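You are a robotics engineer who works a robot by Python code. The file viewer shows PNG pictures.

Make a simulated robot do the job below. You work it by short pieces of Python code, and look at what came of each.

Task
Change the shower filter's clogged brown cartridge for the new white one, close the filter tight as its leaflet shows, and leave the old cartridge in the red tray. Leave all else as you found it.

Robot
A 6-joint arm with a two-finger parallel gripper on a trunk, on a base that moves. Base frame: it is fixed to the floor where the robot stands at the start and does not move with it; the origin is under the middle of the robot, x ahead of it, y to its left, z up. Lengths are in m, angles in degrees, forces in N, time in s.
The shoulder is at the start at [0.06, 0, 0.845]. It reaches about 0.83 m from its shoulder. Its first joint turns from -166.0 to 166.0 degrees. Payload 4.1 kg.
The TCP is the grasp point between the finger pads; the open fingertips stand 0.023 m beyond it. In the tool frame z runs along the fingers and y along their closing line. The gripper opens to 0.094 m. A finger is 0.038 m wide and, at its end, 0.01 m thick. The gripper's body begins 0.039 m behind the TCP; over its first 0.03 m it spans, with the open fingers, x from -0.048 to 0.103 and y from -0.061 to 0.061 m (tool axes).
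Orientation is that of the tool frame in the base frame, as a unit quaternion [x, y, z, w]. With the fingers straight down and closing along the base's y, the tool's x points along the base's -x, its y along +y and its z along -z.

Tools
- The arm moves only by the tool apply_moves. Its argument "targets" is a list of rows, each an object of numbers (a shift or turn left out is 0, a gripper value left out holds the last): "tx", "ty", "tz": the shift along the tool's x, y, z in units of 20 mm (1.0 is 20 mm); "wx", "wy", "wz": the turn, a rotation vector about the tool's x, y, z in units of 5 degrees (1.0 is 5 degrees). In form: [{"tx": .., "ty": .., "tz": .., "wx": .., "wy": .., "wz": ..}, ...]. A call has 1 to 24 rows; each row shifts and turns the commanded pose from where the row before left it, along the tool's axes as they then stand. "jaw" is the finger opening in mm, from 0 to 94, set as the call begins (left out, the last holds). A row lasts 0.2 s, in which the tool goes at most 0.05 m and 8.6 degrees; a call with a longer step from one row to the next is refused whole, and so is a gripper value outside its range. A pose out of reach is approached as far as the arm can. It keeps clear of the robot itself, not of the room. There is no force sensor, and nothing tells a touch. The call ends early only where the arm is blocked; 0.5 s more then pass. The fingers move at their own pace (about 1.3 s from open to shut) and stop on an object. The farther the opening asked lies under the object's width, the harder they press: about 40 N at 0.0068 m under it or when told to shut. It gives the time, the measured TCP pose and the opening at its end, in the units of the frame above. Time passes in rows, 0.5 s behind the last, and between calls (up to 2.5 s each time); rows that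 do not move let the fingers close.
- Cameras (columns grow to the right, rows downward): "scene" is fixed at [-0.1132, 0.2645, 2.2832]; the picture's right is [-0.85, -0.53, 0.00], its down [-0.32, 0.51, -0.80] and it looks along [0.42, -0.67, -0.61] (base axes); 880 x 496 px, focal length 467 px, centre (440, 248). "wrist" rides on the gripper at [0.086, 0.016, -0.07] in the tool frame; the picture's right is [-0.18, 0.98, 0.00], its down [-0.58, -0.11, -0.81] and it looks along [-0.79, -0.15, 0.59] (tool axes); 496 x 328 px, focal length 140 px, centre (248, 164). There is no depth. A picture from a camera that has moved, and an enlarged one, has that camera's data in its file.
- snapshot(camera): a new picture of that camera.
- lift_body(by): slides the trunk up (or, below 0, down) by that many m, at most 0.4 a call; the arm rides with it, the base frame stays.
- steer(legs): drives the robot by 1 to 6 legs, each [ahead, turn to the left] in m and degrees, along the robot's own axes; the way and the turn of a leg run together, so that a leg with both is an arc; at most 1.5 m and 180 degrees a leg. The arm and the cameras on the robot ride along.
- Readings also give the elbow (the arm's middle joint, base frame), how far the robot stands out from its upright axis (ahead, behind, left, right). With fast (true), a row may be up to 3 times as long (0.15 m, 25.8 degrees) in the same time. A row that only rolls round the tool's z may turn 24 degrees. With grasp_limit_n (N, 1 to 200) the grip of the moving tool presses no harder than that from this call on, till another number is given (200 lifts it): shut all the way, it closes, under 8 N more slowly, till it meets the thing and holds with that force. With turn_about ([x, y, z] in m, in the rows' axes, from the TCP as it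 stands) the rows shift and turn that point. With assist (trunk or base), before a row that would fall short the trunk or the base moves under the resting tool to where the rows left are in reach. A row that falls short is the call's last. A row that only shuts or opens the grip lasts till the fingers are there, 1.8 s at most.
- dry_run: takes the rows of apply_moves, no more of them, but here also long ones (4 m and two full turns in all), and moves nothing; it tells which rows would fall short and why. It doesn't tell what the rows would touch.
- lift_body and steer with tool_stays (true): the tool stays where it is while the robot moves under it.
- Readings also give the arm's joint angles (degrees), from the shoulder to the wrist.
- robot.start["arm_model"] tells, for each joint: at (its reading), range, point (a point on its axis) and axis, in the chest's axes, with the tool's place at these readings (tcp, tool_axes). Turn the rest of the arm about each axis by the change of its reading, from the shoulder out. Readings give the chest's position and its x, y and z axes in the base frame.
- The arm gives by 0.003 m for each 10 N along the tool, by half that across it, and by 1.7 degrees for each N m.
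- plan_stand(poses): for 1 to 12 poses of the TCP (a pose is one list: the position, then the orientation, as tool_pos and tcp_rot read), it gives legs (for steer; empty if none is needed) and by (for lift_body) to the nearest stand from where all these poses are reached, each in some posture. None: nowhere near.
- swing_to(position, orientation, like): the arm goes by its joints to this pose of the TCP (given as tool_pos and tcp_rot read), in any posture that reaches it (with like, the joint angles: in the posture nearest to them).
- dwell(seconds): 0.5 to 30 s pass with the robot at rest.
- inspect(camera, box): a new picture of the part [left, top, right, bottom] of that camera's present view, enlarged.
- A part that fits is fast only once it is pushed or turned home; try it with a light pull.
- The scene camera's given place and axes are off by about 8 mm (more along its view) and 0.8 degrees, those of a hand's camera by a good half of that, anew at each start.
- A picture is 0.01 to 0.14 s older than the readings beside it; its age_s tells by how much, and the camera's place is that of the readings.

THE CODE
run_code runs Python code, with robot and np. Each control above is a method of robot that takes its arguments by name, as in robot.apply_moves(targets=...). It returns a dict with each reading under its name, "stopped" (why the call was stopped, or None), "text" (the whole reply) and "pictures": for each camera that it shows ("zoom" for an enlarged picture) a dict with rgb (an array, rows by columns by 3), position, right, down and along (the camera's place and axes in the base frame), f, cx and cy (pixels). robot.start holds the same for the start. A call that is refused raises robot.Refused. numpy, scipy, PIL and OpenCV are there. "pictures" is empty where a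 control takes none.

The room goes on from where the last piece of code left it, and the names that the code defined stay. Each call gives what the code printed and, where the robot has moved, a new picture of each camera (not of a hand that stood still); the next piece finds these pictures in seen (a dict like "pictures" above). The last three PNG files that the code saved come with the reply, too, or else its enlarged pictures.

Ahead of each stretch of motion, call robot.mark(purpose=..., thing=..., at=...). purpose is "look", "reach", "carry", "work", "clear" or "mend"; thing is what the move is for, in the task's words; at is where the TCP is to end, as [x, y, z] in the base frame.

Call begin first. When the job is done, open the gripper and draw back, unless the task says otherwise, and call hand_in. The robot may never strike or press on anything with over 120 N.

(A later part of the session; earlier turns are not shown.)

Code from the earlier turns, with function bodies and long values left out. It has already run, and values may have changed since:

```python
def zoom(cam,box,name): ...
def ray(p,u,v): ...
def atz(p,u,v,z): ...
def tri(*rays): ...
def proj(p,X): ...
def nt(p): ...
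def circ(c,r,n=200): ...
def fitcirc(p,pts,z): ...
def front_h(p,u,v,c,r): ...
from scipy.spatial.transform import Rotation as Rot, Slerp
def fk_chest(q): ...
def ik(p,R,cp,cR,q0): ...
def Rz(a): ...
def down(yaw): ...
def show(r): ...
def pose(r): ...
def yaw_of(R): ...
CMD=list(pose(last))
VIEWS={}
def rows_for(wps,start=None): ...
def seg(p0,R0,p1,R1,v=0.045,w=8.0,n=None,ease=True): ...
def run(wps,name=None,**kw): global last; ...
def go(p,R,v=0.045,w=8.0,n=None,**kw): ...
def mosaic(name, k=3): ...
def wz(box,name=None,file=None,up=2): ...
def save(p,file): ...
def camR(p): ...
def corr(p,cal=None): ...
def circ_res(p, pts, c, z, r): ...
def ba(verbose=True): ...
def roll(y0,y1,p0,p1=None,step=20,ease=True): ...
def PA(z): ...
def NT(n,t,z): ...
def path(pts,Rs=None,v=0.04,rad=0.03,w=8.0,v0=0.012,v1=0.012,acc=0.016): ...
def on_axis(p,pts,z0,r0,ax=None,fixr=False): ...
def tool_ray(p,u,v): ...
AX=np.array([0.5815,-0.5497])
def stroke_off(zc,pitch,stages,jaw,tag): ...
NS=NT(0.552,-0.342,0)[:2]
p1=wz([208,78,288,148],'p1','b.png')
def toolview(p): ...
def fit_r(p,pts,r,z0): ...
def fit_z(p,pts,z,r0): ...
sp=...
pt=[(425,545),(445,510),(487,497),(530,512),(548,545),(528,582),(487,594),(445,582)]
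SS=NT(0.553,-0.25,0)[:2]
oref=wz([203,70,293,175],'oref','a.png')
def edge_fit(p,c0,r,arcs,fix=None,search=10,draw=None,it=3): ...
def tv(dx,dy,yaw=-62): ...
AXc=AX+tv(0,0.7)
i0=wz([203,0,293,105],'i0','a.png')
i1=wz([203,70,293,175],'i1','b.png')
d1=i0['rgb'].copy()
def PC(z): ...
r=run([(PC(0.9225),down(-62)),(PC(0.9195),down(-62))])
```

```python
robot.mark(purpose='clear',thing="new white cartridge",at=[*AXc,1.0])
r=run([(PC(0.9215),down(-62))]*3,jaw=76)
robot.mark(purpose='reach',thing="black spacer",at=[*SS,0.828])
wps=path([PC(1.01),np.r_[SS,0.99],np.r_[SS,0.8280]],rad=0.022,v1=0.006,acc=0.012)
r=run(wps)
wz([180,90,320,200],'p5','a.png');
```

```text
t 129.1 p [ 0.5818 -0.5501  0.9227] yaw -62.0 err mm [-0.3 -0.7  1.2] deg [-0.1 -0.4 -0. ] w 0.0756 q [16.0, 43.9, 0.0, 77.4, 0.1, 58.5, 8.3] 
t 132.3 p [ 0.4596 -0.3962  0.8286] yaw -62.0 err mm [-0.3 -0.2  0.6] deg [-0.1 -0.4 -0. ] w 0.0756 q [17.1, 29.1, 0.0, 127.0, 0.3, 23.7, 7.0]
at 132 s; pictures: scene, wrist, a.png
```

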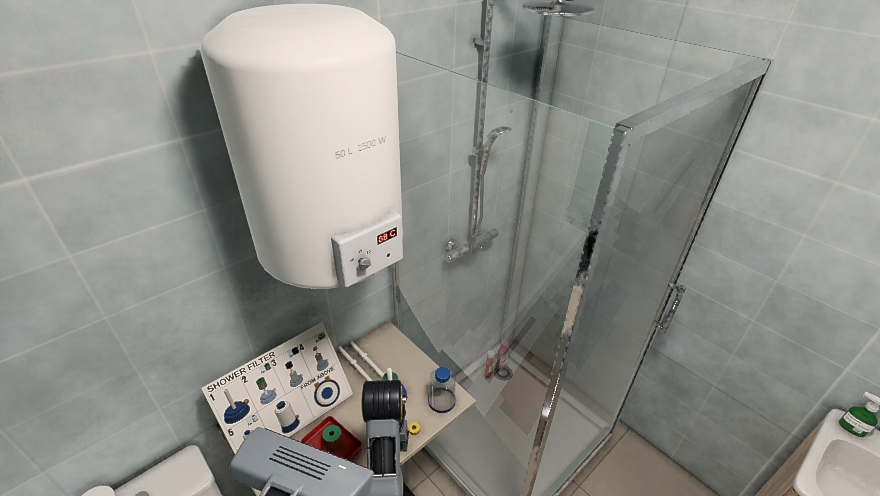

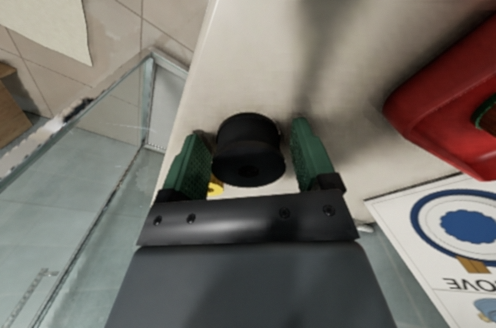

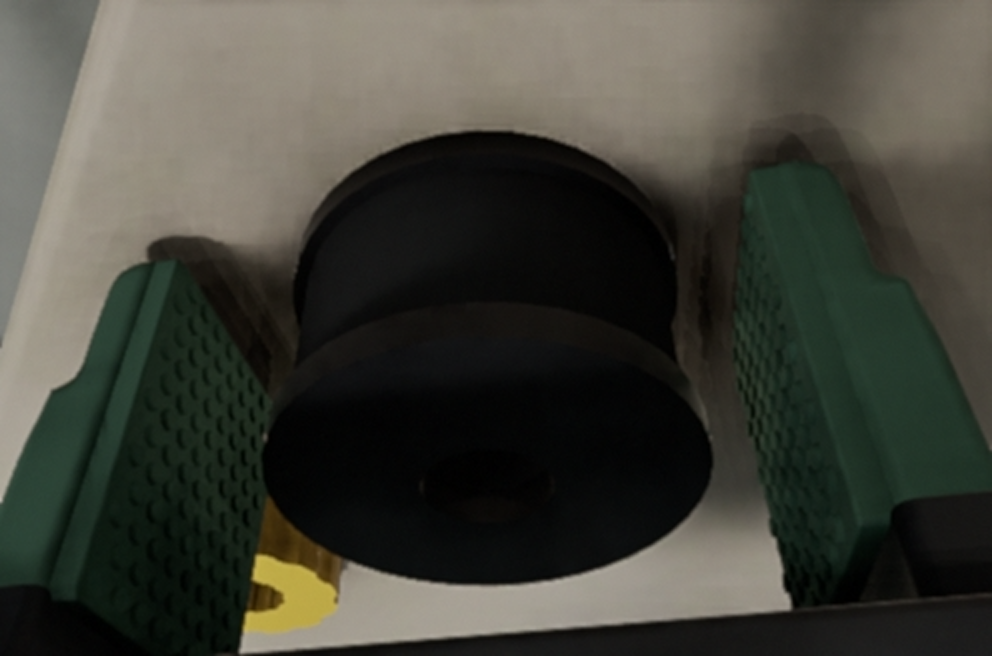

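```python
r=run([(CMD[0],CMD[1])],jaw=0,grasp_limit_n=35)
robot.mark(purpose='carry',thing="black spacer",at=[*AXc,0.933])
wps=path([np.r_[SS,1.0],PC(1.02),PC(0.993)],rad=0.022,v0=0.01,v1=0.006,acc=0.012)
r=run(wps)
j0=wz([180,90,320,200],'j0','a.png'); j1=wz([203,30,293,135],'j1','b.png')
for nm in ('p2','p3','j0'):
    p=VIEWS[nm]
    print(nm,'top far',edge_fit(p,(-.001,0,.0125),.0282,[(-40,-16),(16,40)] if nm=='p2' else [(-40,40)],fix='z'))
```

```text
t 133.9 p [ 0.4597 -0.3962  0.8286] yaw -62.0 err mm [-0.2 -0.2  0.6] deg [-0.1 -0.4 -0. ] w 0.0565 q [17.1, 29.1, 0.0, 127.0, 0.2, 23.7, 7.1] 
t 137.4 p [ 0.5832 -0.5491  0.9945] yaw -62.0 err mm [1.1 0.3 1.5] deg [-0.1 -0.4 -0. ] w 0.0565 q [15.8, 38.8, 0.0, 73.2, 0.1, 67.7, 8.5] 
p2 top far (array([-1.6971,  1.1876, 12.5   , 28.1343]), 0.65)
p3 top far (array([-0.1123, -1.5687, 12.5   , 28.4178]), 0.26)
j0 top far (array([-0.1944,  0.2021, 12.5   , 28.3719]), 0.24)
at 137 s; pictures: scene, wrist, a.png, b.png
```

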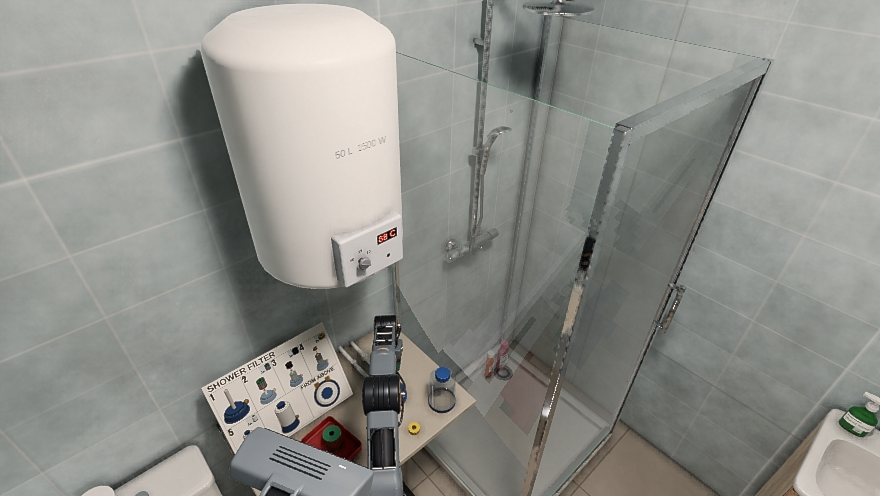

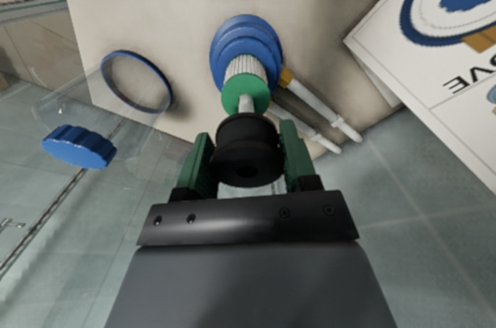

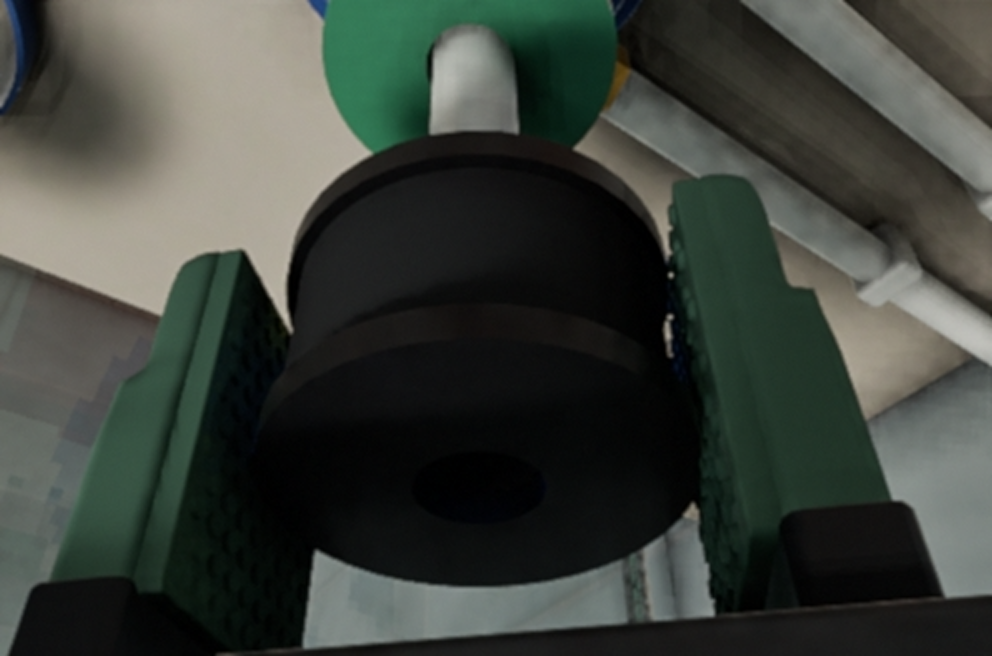

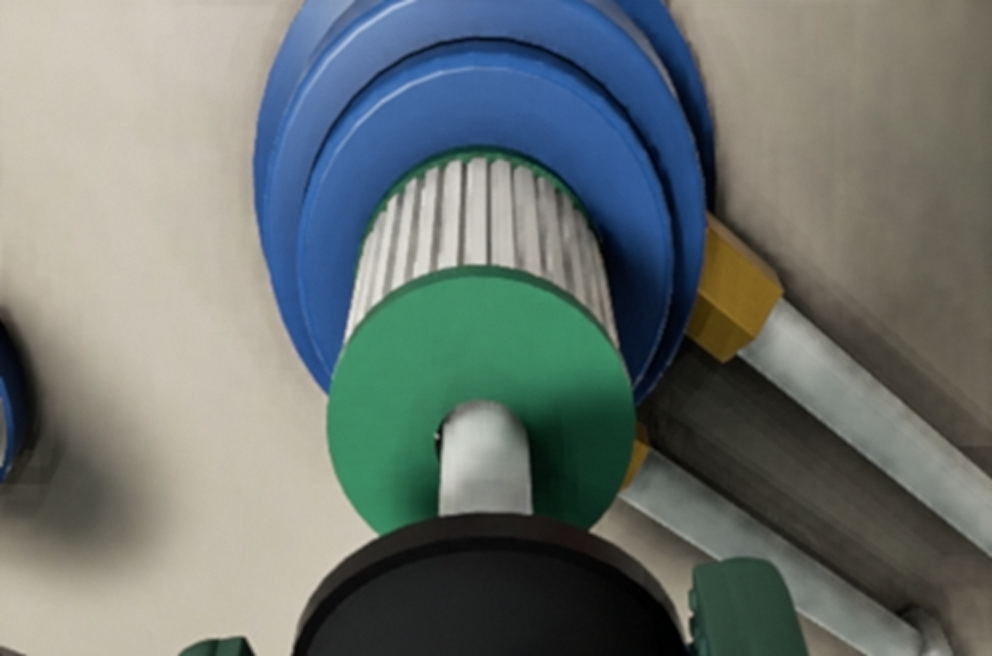

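```python
print('cart top',edge_fit(j1,(-.001,0,.908-.993),.0282,[(70,290)],fix='z'))
AXs=AXc+tv(-0.7,-0.3)
r=go(np.r_[AXs,0.974],down(-62),v=0.005)
if r['tool_pos'][2]-CMD[0][2]<0.003:
    r=go(np.r_[AXs,0.9305],down(-62),v=0.012)
j2=wz([180,90,320,200],'j2','a.png')
```

```text
cart top (array([ -2.5189,  -1.3926, -85.    ,  28.4755]), 0.57)
t 138.7 p [ 0.5824 -0.5486  0.9754] yaw -62.0 err mm [0.9 0.3 1.4] deg [-0.  -0.3 -0. ] w 0.0565 q [15.9, 39.9, 0.0, 74.9, 0.1, 65.1, 8.4] 
t 140.0 p [ 0.5811 -0.5481  0.9325] yaw -62.0 err mm [-0.4  0.8  2. ] deg [-0.1 -0.4 -0. ] w 0.0565 q [15.9, 43.1, 0.0, 77.1, 0.0, 59.6, 8.5]
at 140 s; pictures: scene, wrist, a.png
```

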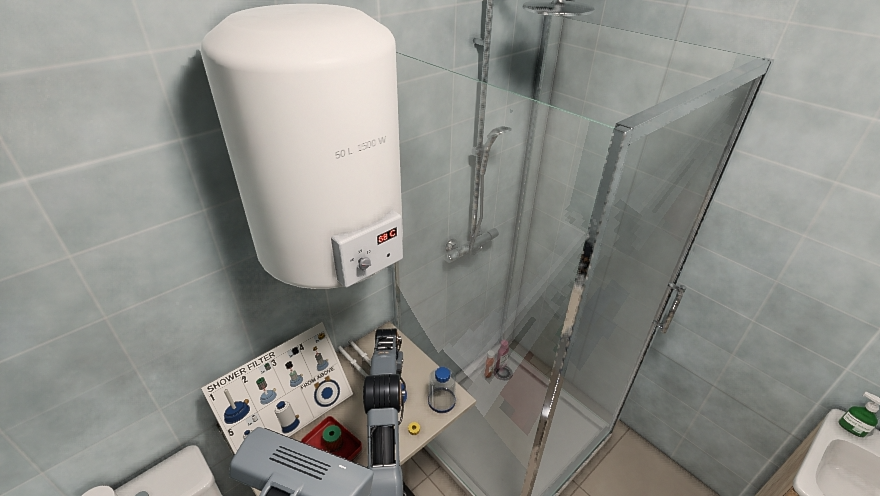

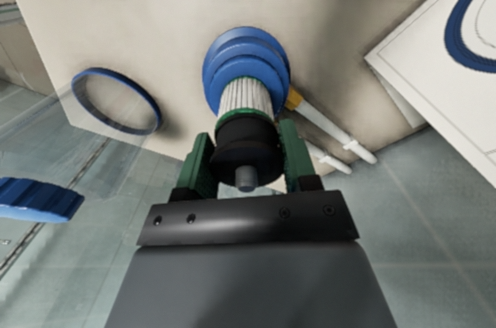

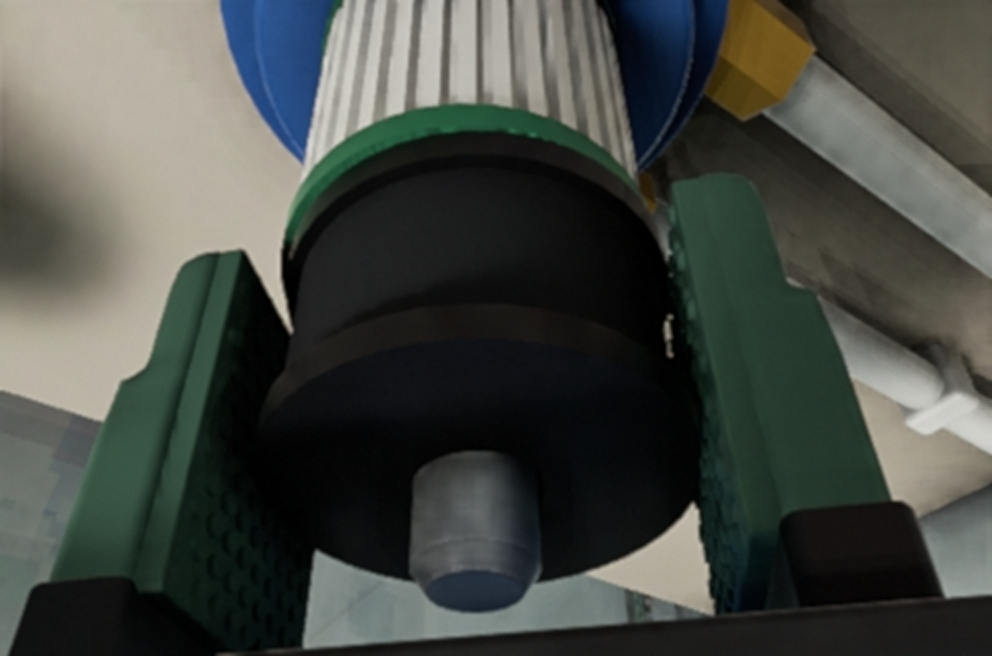

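```python
robot.mark(purpose='clear',thing="black spacer",at=[*AXs,1.0])
r=run([(np.r_[AXs,0.9322],down(-62))]*3,jaw=72)
robot.mark(purpose='reach',thing="brass nut",at=[*NS,0.829])
wps=path([np.r_[AXs,1.01],np.r_[NS,1.0],np.r_[NS,0.829]],rad=0.022,v1=0.006,acc=0.012)
r=run(wps)
k0=wz([190,80,310,180],'k0','a.png')
for nm,zz in (('m0',-.0112),('m60',-.0102),('ns',-.0102),('k0',-.0102)):
    print(nm,edge_fit(VIEWS[nm],(-.001,0,zz),.0083,[(0,359)],fix='z',search=14))
```

```text
t 140.7 p [ 0.5823 -0.5478  0.9326] yaw -62.0 err mm [0.8 1.1 0.4] deg [-0.1 -0.2 -0. ] w 0.0723 q [15.9, 43.0, 0.0, 77.1, 0.0, 59.8, 8.5] 
t 143.6 p [ 0.4332 -0.4828  0.8297] yaw -62.0 err mm [0.2 1.1 0.7] deg [-0.1 -0.1 -0. ] w 0.0723 q [27.0, 35.7, 0.0, 113.3, 0.1, 31.0, -2.7] 
m0 (array([ -0.4597,   0.1065, -11.2   ,   7.51  ]), 1.17)
m60 (array([  2.0099,  -1.2498, -10.2   ,   8.295 ]), 0.85)
ns (array([  0.0383,  -0.696 , -10.2   ,   7.0944]), 2.23)
k0 (array([ -0.4431,   0.388 , -10.2   ,   8.0955]), 1.22)
at 144 s; pictures: scene, wrist, a.png
```

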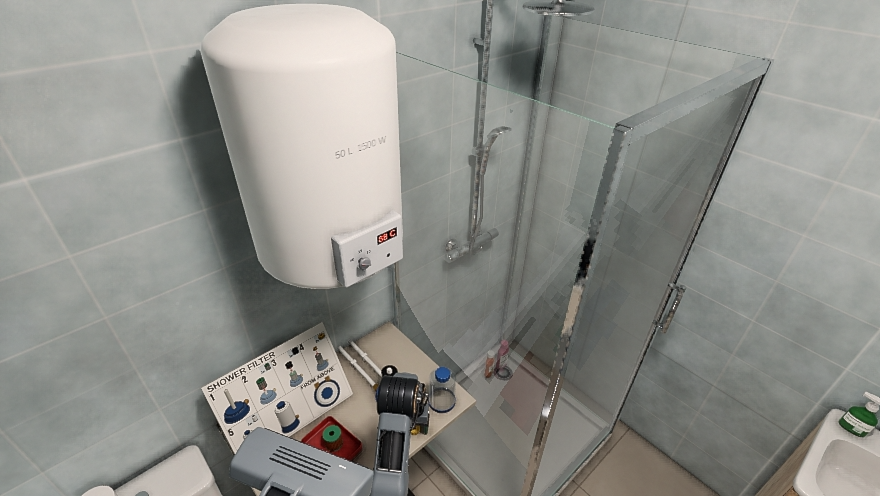

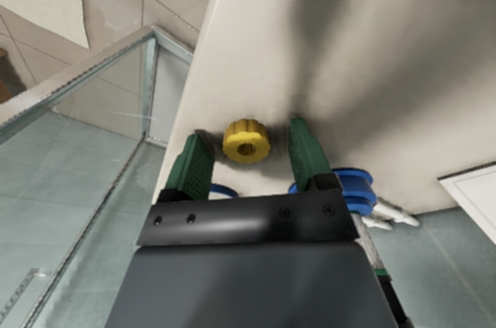

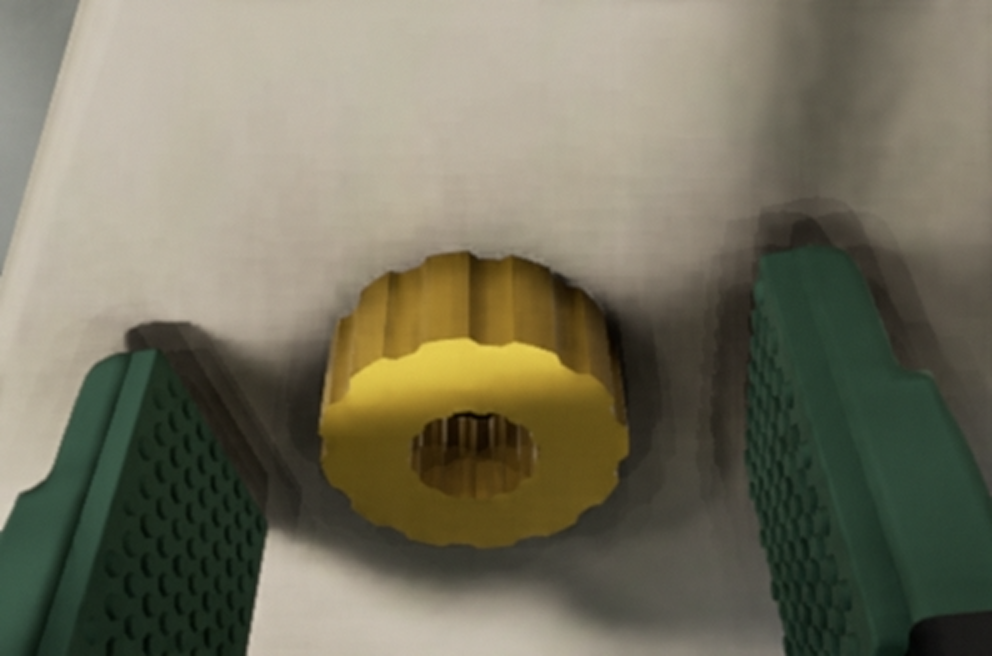

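```python
r=run([(CMD[0],CMD[1])],jaw=0,grasp_limit_n=200)
robot.mark(purpose='carry',thing="brass nut",at=[*AX,0.976])
AXn=np.array([0.5815,-0.5490])
wps=path([np.r_[NS,1.0],np.r_[AXn,1.02],np.r_[AXn,0.993]],[down(-52),down(8),down(20)],rad=0.022,v0=0.01,v1=0.006,acc=0.012)
r=run(wps)
k1=wz([203,70,293,175],'k1','a.png')
```

```text
t 144.7 p [ 0.4332 -0.4829  0.8293] yaw -62.0 err mm [0.2 1.  0.3] deg [-0.1 -0.2 -0. ] w 0.0368 q [27.0, 35.7, 0.0, 113.3, 0.1, 30.9, -2.7] 
t 148.3 p [ 0.5809 -0.5478  0.993 ] yaw 19.8 err mm [-0.6  1.2  0. ] deg [ 0.  -0.1 -0.2] w 0.0368 q [16.0, 38.8, 0.0, 73.3, 0.1, 67.9, -73.5]
at 148 s; pictures: scene, wrist, a.png
```

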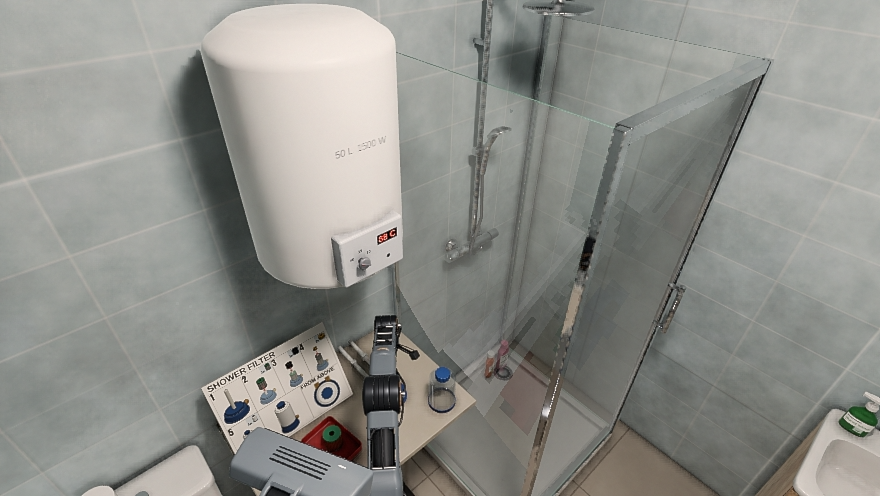

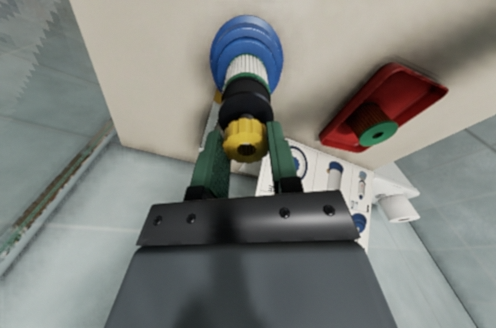

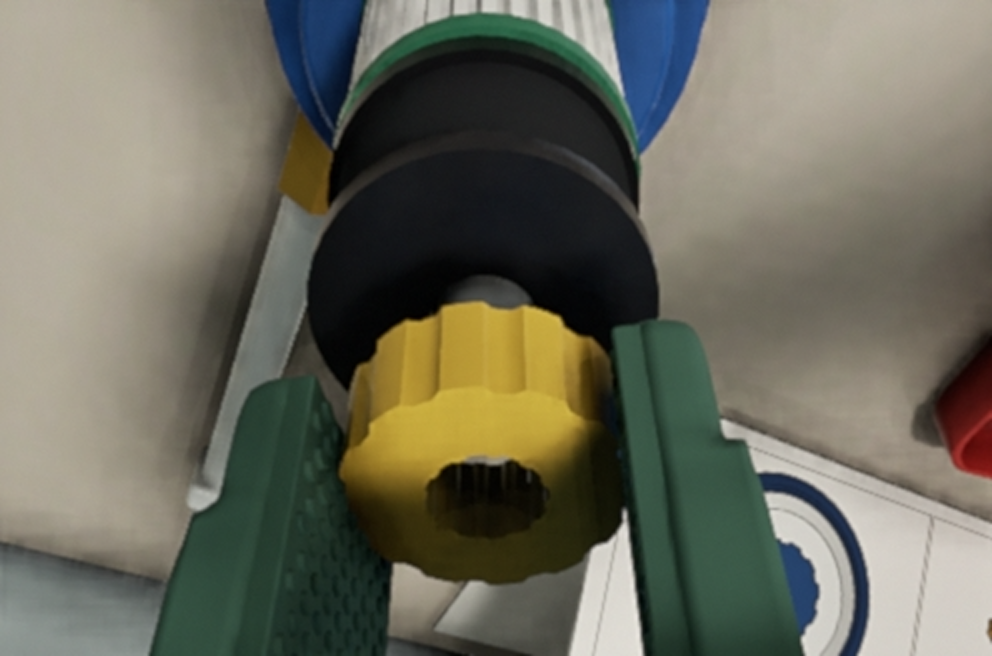

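```python
q=toolview(k1)
print('nut hole',fit_z(k1,[(426,497),(487,456),(549,497),(488,539)],-.0102,.0083))
print('nut rim',fit_z(k1,[(339,470),(380,556),(500,583),(560,570),(622,510),(470,388),(410,405)],-.0102,.02))
zs=0.9455-0.993
print('spacer top',edge_fit(k1,(-.001,0,zs),.0282,[(70,110),(250,290)],fix='z'),fit_z(k1,[(307,290),(318,345),(345,385),(658,300),(485,149),(380,178),(590,182)],zs,.028))
print('post foot',fit_r(k1,[(447,298),(465,281),(487,275),(510,281),(529,300)],.0075,zs), atz(q,487,275,zs)*1000)
print('ref post foot',atz(toolview(p1),487,378,0.9455-0.985)*1000, 'ref post', fit_z(p1,pt,0.9598-0.985,.006),fit_z(p1,sp,0.9455-0.985,.028))
```

```text
nut hole (array([ 2.87, -1.33,  8.66]), np.float64(0.1))
nut rim (array([ 2.75, -2.09, 20.13]), np.float64(2.5))
spacer top (array([  0.2427,  -1.6539, -47.5   ,  28.3499]), 0.34) (array([ 0.56, -1.61, 28.28]), np.float64(1.4))
post foot (array([  3.56,  -1.5 , -53.23]), np.float64(0.5)) [ -7.7002   0.6641 -47.5   ]
ref post foot [-10.415    2.8634 -39.5   ] ref post (array([-1.63,  1.05,  6.1 ]), np.float64(1.1)) (array([-2.11,  1.24, 28.13]), np.float64(3.1))
at 148 s; pictures: none, as the robot has not moved
```

```python
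print('post far edge now',atz(q,487,465,0.9598-0.993)*1000)
print('ref post far',atz(toolview(p1),487,594,0.9598-0.985)*1000)
m=VIEWS['m0']
for zt in (0.9705,0.9715):
    print(zt,'m0 hole',fit_z(m,[(410,441),(474,399),(538,441),(474,486)],0.9606-zt,.0083),'post',fit_z(m,[(427,438),(474,406),(520,438),(474,471)],0.9598-zt,.006),'spacer',fit_z(m,[(268,310),(300,252),(380,192),(475,172),(570,195),(640,252)],0.9455-zt,.028))
m=VIEWS['m60']; zt=0.9803
print('m60 hole',fit_z(m,[(411,453),(475,411),(539,453),(475,497)],-.0092,.0083),'spacer',fit_z(m,[(279,290),(300,218),(380,156),(475,137),(570,160),(640,222)],0.9455-zt,.028))
print('now',fit_z(k1,[(426,497),(487,456),(549,497),(488,539)],-.0092,.0083))
wz([228,125,268,165],'k2','a.png');
```

```text
post far edge now [ 19.2277  -4.7296 -33.2   ]
ref post far [  4.4944  -0.1268 -25.2   ]
0.9705 m0 hole (array([-2.27,  1.16,  8.08]), np.float64(0.2)) post (array([-2.37,  1.11,  5.93]), np.float64(0.3)) spacer (array([-3.57,  0.83, 26.68]), np.float64(3.4))
0.9715 m0 hole (array([-1.21,  0.94,  8.18]), np.float64(0.2)) post (array([-1.32,  0.89,  6.01]), np.float64(0.3)) spacer (array([-2.69,  0.64, 26.96]), np.float64(3.4))
m60 hole (array([ 0.73, -0.73,  8.36]), np.float64(0.0)) spacer (array([-1.11, -1.05, 27.48]), np.float64(1.0))
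now (array([ 1.77, -1.11,  8.56]), np.float64(0.1))
at 148 s; pictures: a.png
```

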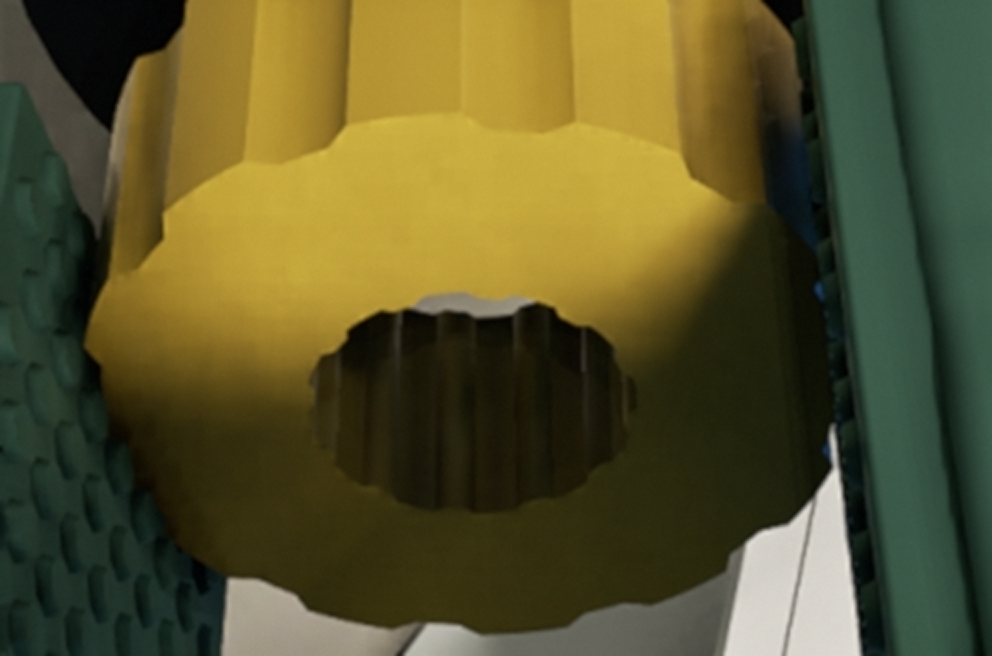

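```python
AXn2=AXn+tv(-0.8,-0.2,20)
r=go(np.r_[AXn2,0.979],down(20),v=0.004)
k3=wz([190,80,310,180],'k3','a.png')
if r['tool_pos'][2]-CMD[0][2]<0.003:
    r=go(np.r_[AXn2,0.9725],down(20),v=0.003)
k4=wz([190,80,310,180],'k4','b.png')
```

```text
t 149.7 p [ 0.582  -0.5487  0.98  ] yaw 19.8 err mm [1.2 0.8 1. ] deg [ 0.  -0.1 -0.2] w 0.0368 q [16.0, 39.7, 0.0, 74.2, 0.2, 66.0, -73.5] 
t 150.6 p [ 0.5817 -0.5492  0.9745] yaw 19.8 err mm [0.9 0.3 2. ] deg [ 0.  -0.1 -0.2] w 0.0362 q [15.9, 40.2, 0.0, 74.4, 0.1, 65.4, -73.4]
at 151 s; pictures: scene, wrist, a.png, b.png
```

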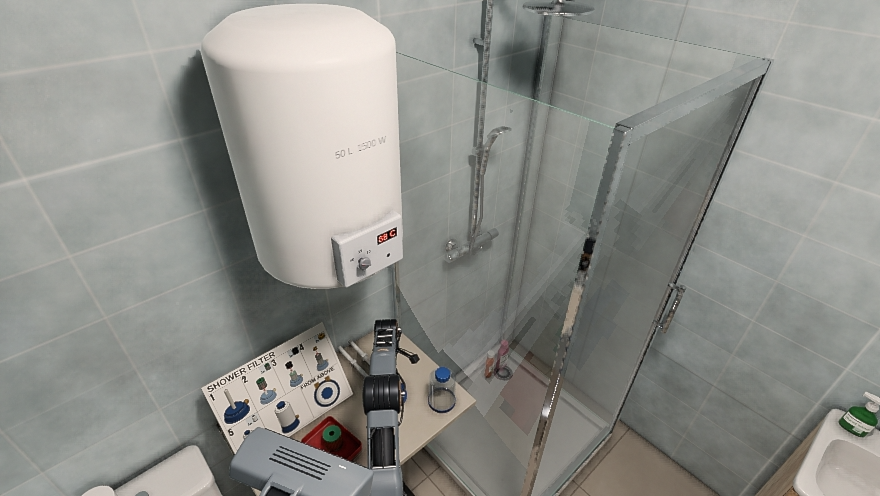

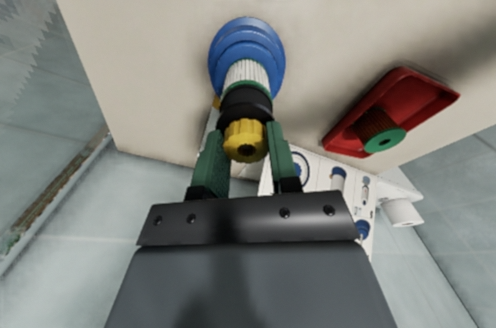

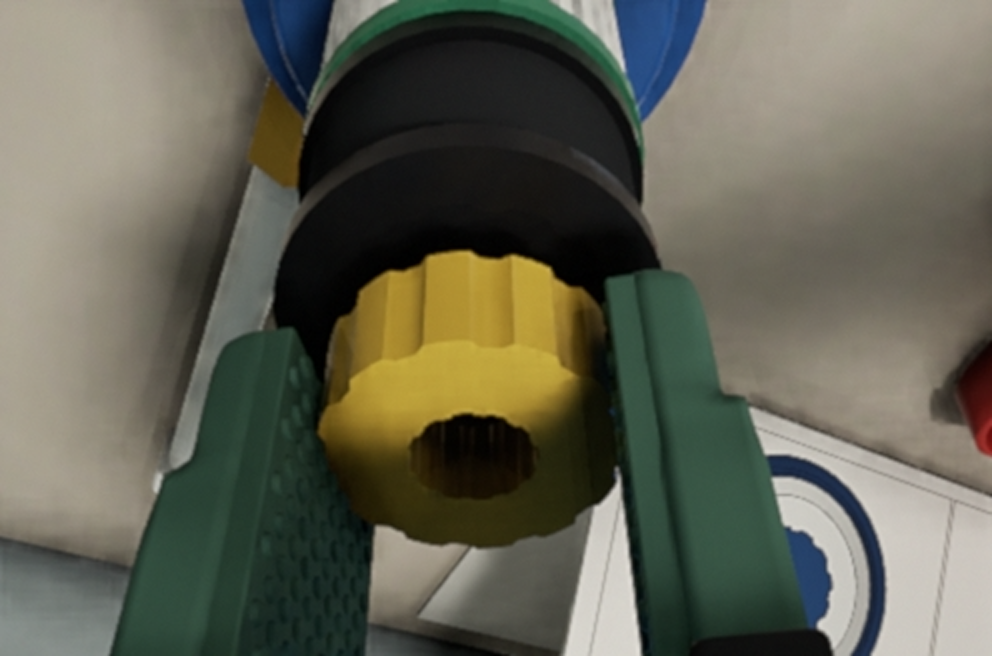

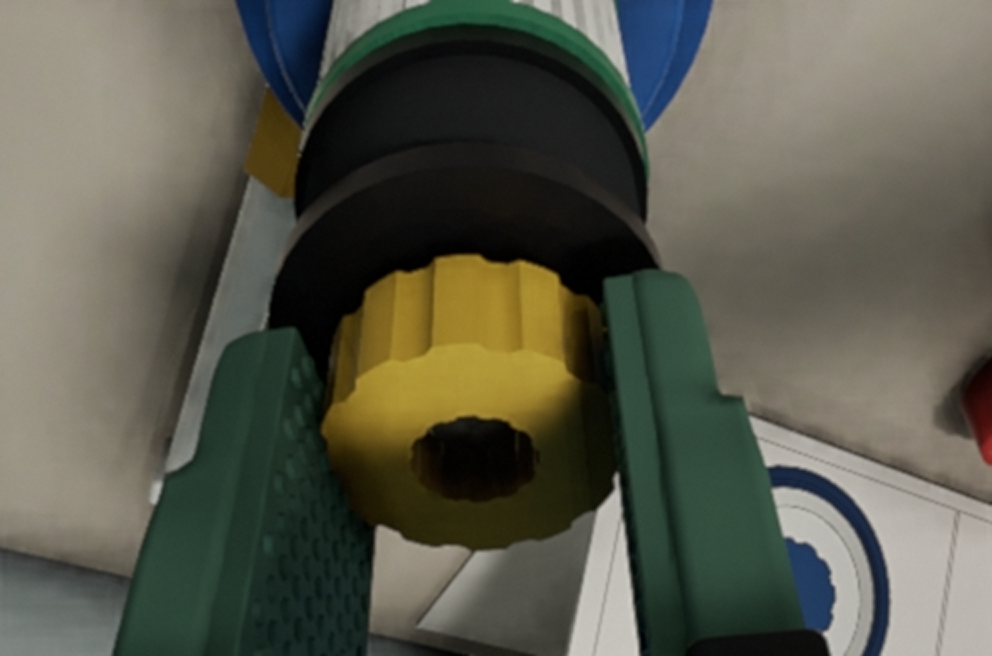

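```python
robot.mark(purpose='work',thing="brass nut",at=[*AXn,0.971])
AXn=np.array([0.5815,-0.5493])
def PN(z): return np.r_[AXn,z]
r=run(roll(20,-219,CMD[0],PN(0.9708),step=20))
k5=wz([190,80,310,180],'k5','a.png')
```

```text
t 153.6 p [ 0.5812 -0.5483  0.9739] yaw 140.6 err mm [-0.3  1.   3.1] deg [-0.1 -0.1 -0.4] w 0.0364 q [16.0, 40.2, 0.0, 74.6, 0.1, 65.2, 165.8]
at 154 s; pictures: scene, wrist, a.png
```

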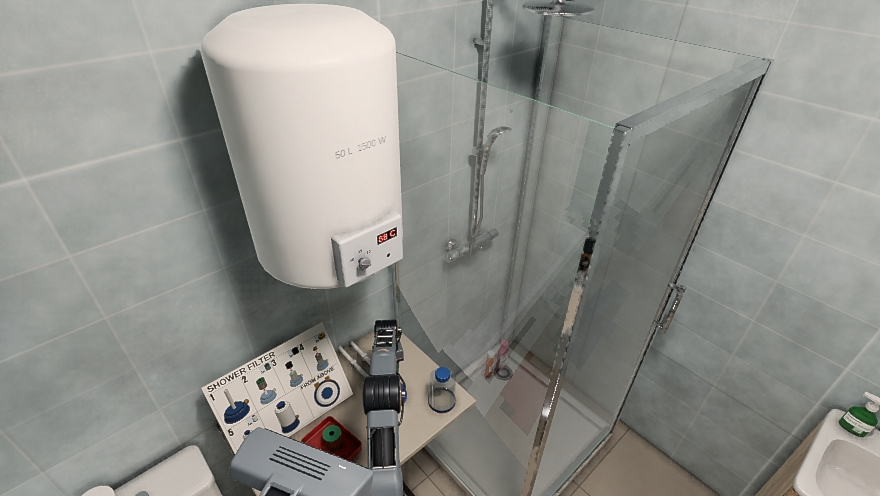

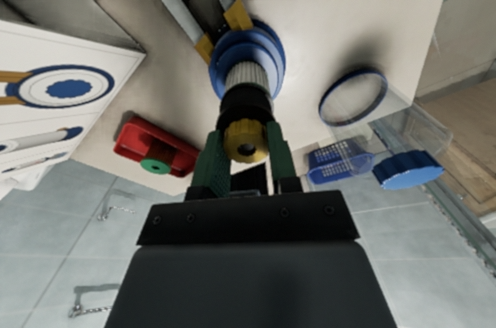

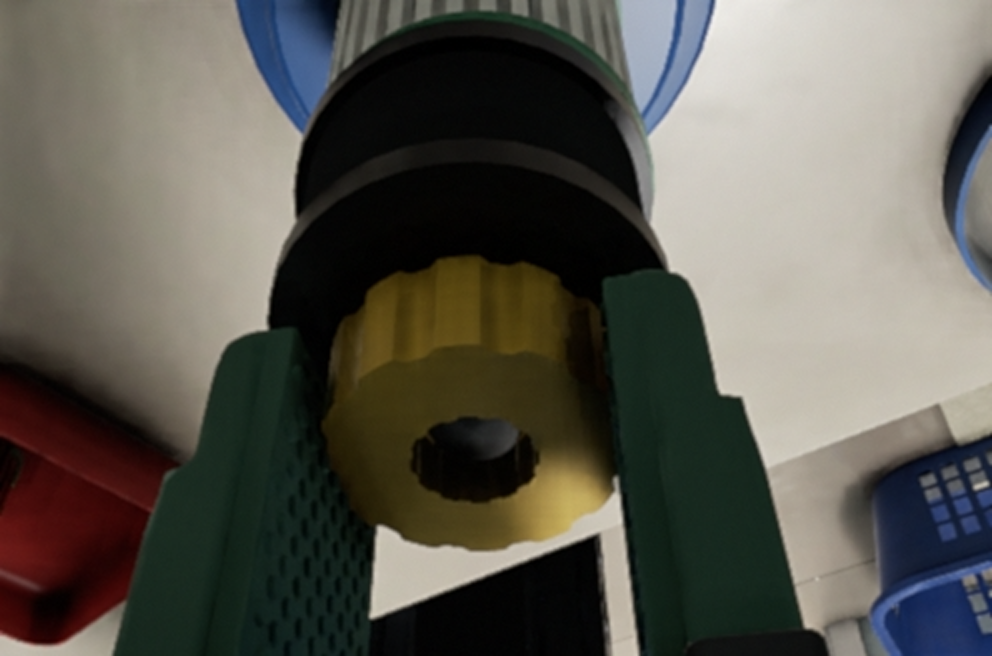

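```python
def regrip(zc,jaw,P=None):
    P=P or PN
    r=run([(P(zc),CMD[1])]*3,jaw=jaw)
    r=run(roll(-219,112,P(zc),step=23.5))
    r=run([(CMD[0],CMD[1])],jaw=0)
    return r
regrip(0.9735,54)
r=run(roll(112,-219,PN(0.9735),PN(0.9712),step=22))
k6=wz([190,80,310,180],'k6','a.png')
regrip(0.9725,54)
k7=wz([190,80,310,180],'k7','b.png')
r=run(roll(112,-219,PN(0.9725),PN(0.9703),step=22))
k8=wz([190,80,310,180],'k8','c.png')
```

```text
t 154.4 p [ 0.5809 -0.5481  0.9744] yaw 140.6 err mm [-0.6  1.2  0.9] deg [-0.1  0.  -0.4] w 0.0543 q [16.0, 40.0, 0.0, 74.7, 0.0, 65.2, 165.9] 
t 158.1 p [ 0.5822 -0.5489  0.9757] yaw 112.3 err mm [0.7 0.4 2.2] deg [0.1 0.1 0.3] w 0.0543 q [15.9, 40.1, 0.0, 74.5, 0.0, 65.6, -165.7] 
t 159.0 p [ 0.5819 -0.5491  0.9758] yaw 111.9 err mm [0.4 0.2 2.3] deg [ 0.1  0.1 -0.1] w 0.0383 q [15.9, 40.1, 0.0, 74.5, 0.0, 65.5, -165.4] 
t 162.8 p [ 0.5807 -0.548   0.9729] yaw 140.6 err mm [-0.8  1.3  1.7] deg [ 0.1  0.1 -0.4] w 0.0383 q [15.9, 40.2, 0.0, 74.6, -0.1, 65.3, 165.9] 
t 163.5 p [ 0.5842 -0.5479  0.975 ] yaw 140.6 err mm [2.7 1.4 2.5] deg [ 0.1  0.1 -0.4] w 0.0542 q [15.8, 40.3, 0.0, 74.2, -0.1, 65.5, 166.0] 
t 167.1 p [ 0.5816 -0.5497  0.9749] yaw 111.9 err mm [ 0.1 -0.4  2.4] deg [-0.   0.2 -0.1] w 0.0542 q [15.8, 40.1, 0.0, 74.5, -0.1, 65.4, -165.2] 
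t 167.8 p [ 0.5812 -0.5498  0.9749] yaw 111.9 err mm [-0.3 -0.5  2.4] deg [-0.1  0.1 -0.1] w 0.0384 q [15.8, 40.1, 0.0, 74.6, -0.2, 65.4, -165.2] 
t 171.6 p [ 0.5797 -0.5492  0.9724] yaw 140.6 err mm [-1.8  0.1  2.1] deg [-0.1  0.  -0.4] w 0.0383 q [15.9, 40.2, 0.0, 74.8, -0.2, 65.0, 166.0]
at 172 s; pictures: scene, wrist, a.png, b.png, c.png
```

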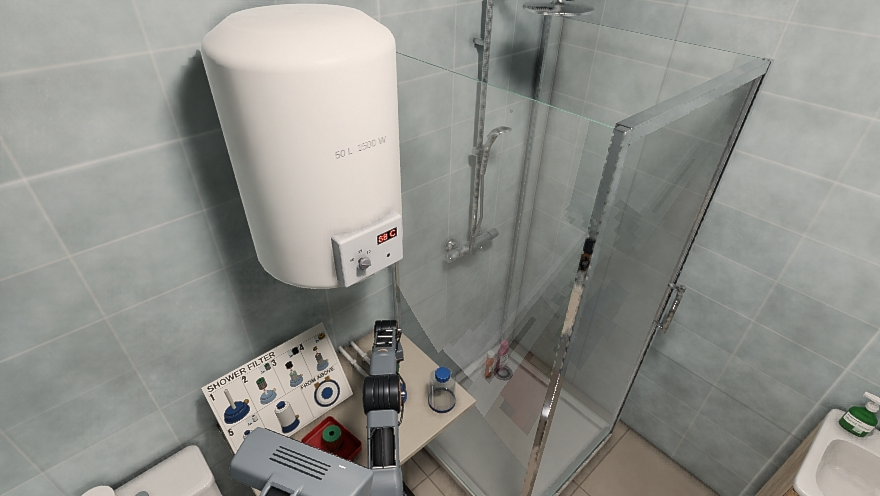

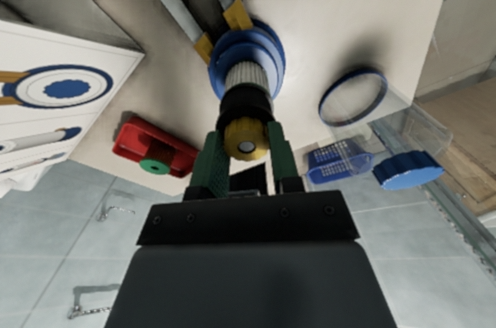

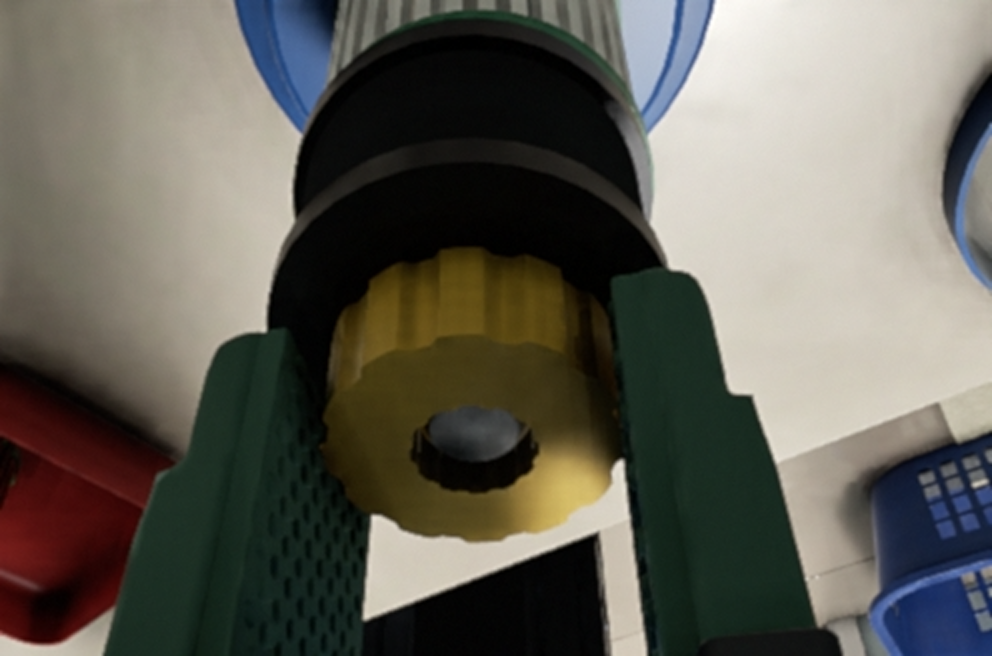

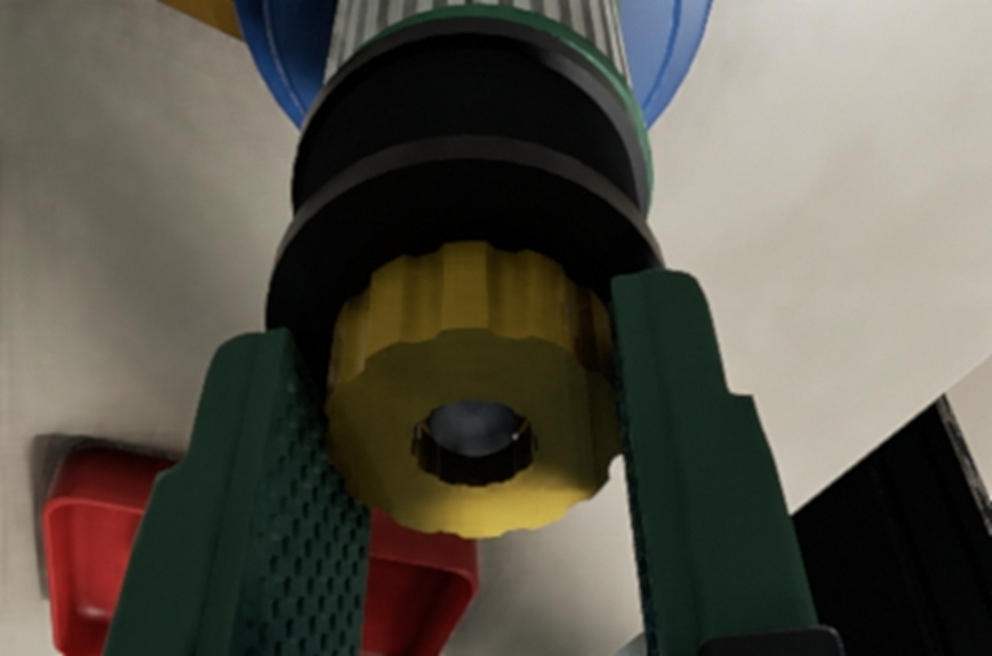

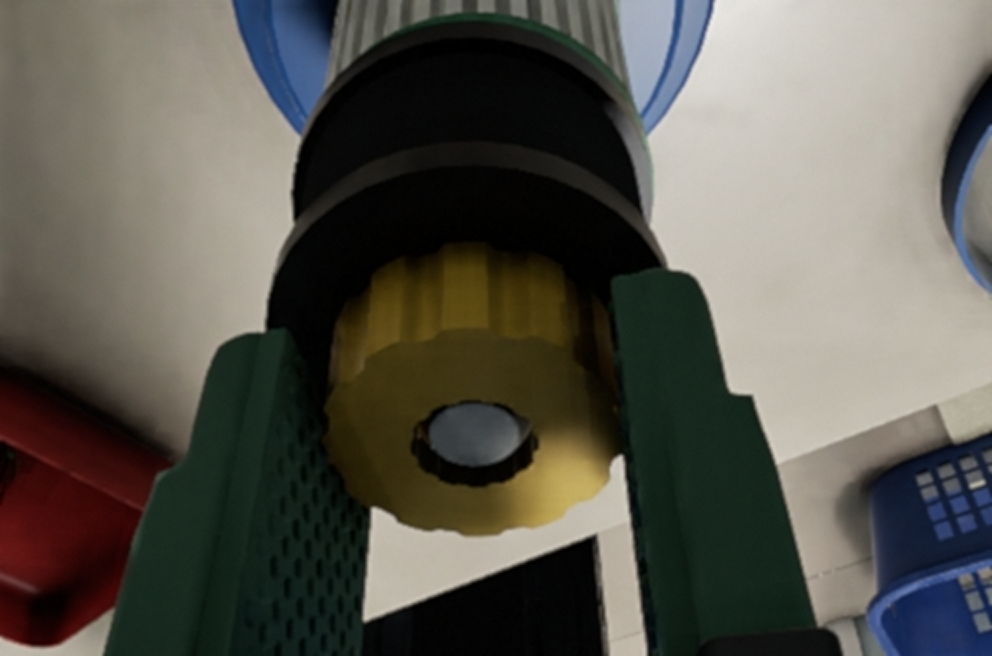

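```python
regrip(0.9712,54)
k9=wz([190,80,310,180],'k9','a.png')
r=run(roll(112,-48,PN(0.9712),PN(0.9700),step=20)); y=-48
def lag(r): return float(np.degrees(Rot.from_matrix(pose(r)[1]@CMD[1].T).as_rotvec())[2])
wz([190,80,310,180],'k10','b.png')
for i in range(5):
    if lag(r)>1.0: break
    r=run(roll(y,y-10,CMD[0],step=5,ease=False)); y-=10
    wz([190,80,310,180],'k11_%d'%i,'c.png')
print(y)
```

```text
t 172.8 p [ 0.5835 -0.5477  0.9741] yaw 141.1 err mm [2.  1.6 2.9] deg [0.  0.  0.1] w 0.0542 q [15.8, 40.1, 0.0, 74.7, -0.2, 65.2, 165.5] 
t 176.4 p [ 0.5834 -0.5481  0.9736] yaw 112.0 err mm [1.9 1.2 2.4] deg [ 0.1 -0.2  0. ] w 0.0542 q [15.9, 40.2, 0.0, 74.7, 0.2, 65.1, -165.7] 
t 177.8 p [ 0.582  -0.5493  0.9712] yaw 111.9 err mm [0.5 0.  0. ] deg [ 0.1 -0.1 -0.1] w 0.0363 q [16.0, 40.2, 0.0, 74.7, 0.1, 65.1, -165.6] 
t 180.0 p [ 0.581  -0.5485  0.9713] yaw -48.4 err mm [-0.5  0.8  1.3] deg [-0.  -0.1 -0.4] w 0.0363 q [15.9, 40.2, 0.0, 74.8, 0.0, 64.9, -5.1] 
t 180.8 p [ 0.5809 -0.5486  0.9713] yaw -58.4 err mm [-0.6  0.7  1.3] deg [-0.1 -0.1 -0.4] w 0.0363 q [16.0, 40.1, 0.0, 74.9, 0.1, 64.7, 4.8] 
t 181.5 p [ 0.5809 -0.5486  0.9712] yaw -67.6 err mm [-0.6  0.7  1.2] deg [-0.1 -0.2  0.4] w 0.0363 q [15.9, 40.2, 0.0, 74.9, 0.1, 64.7, 14.2] 
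t 182.6 p [ 0.5809 -0.5486  0.9712] yaw -77.7 err mm [-0.6  0.7  1.2] deg [-0.1 -0.1  0.3] w 0.0363 q [16.0, 40.2, 0.0, 74.9, 0.1, 64.8, 24.0] 
t 183.5 p [ 0.5809 -0.5489  0.9712] yaw -86.7 err mm [-0.6  0.4  1.2] deg [0.  0.  1.3] w 0.0361 q [16.0, 40.2, 0.0, 74.8, 0.1, 64.8, 33.1] 
-88
at 184 s; pictures: scene, wrist, a.png, b.png, c.png
```

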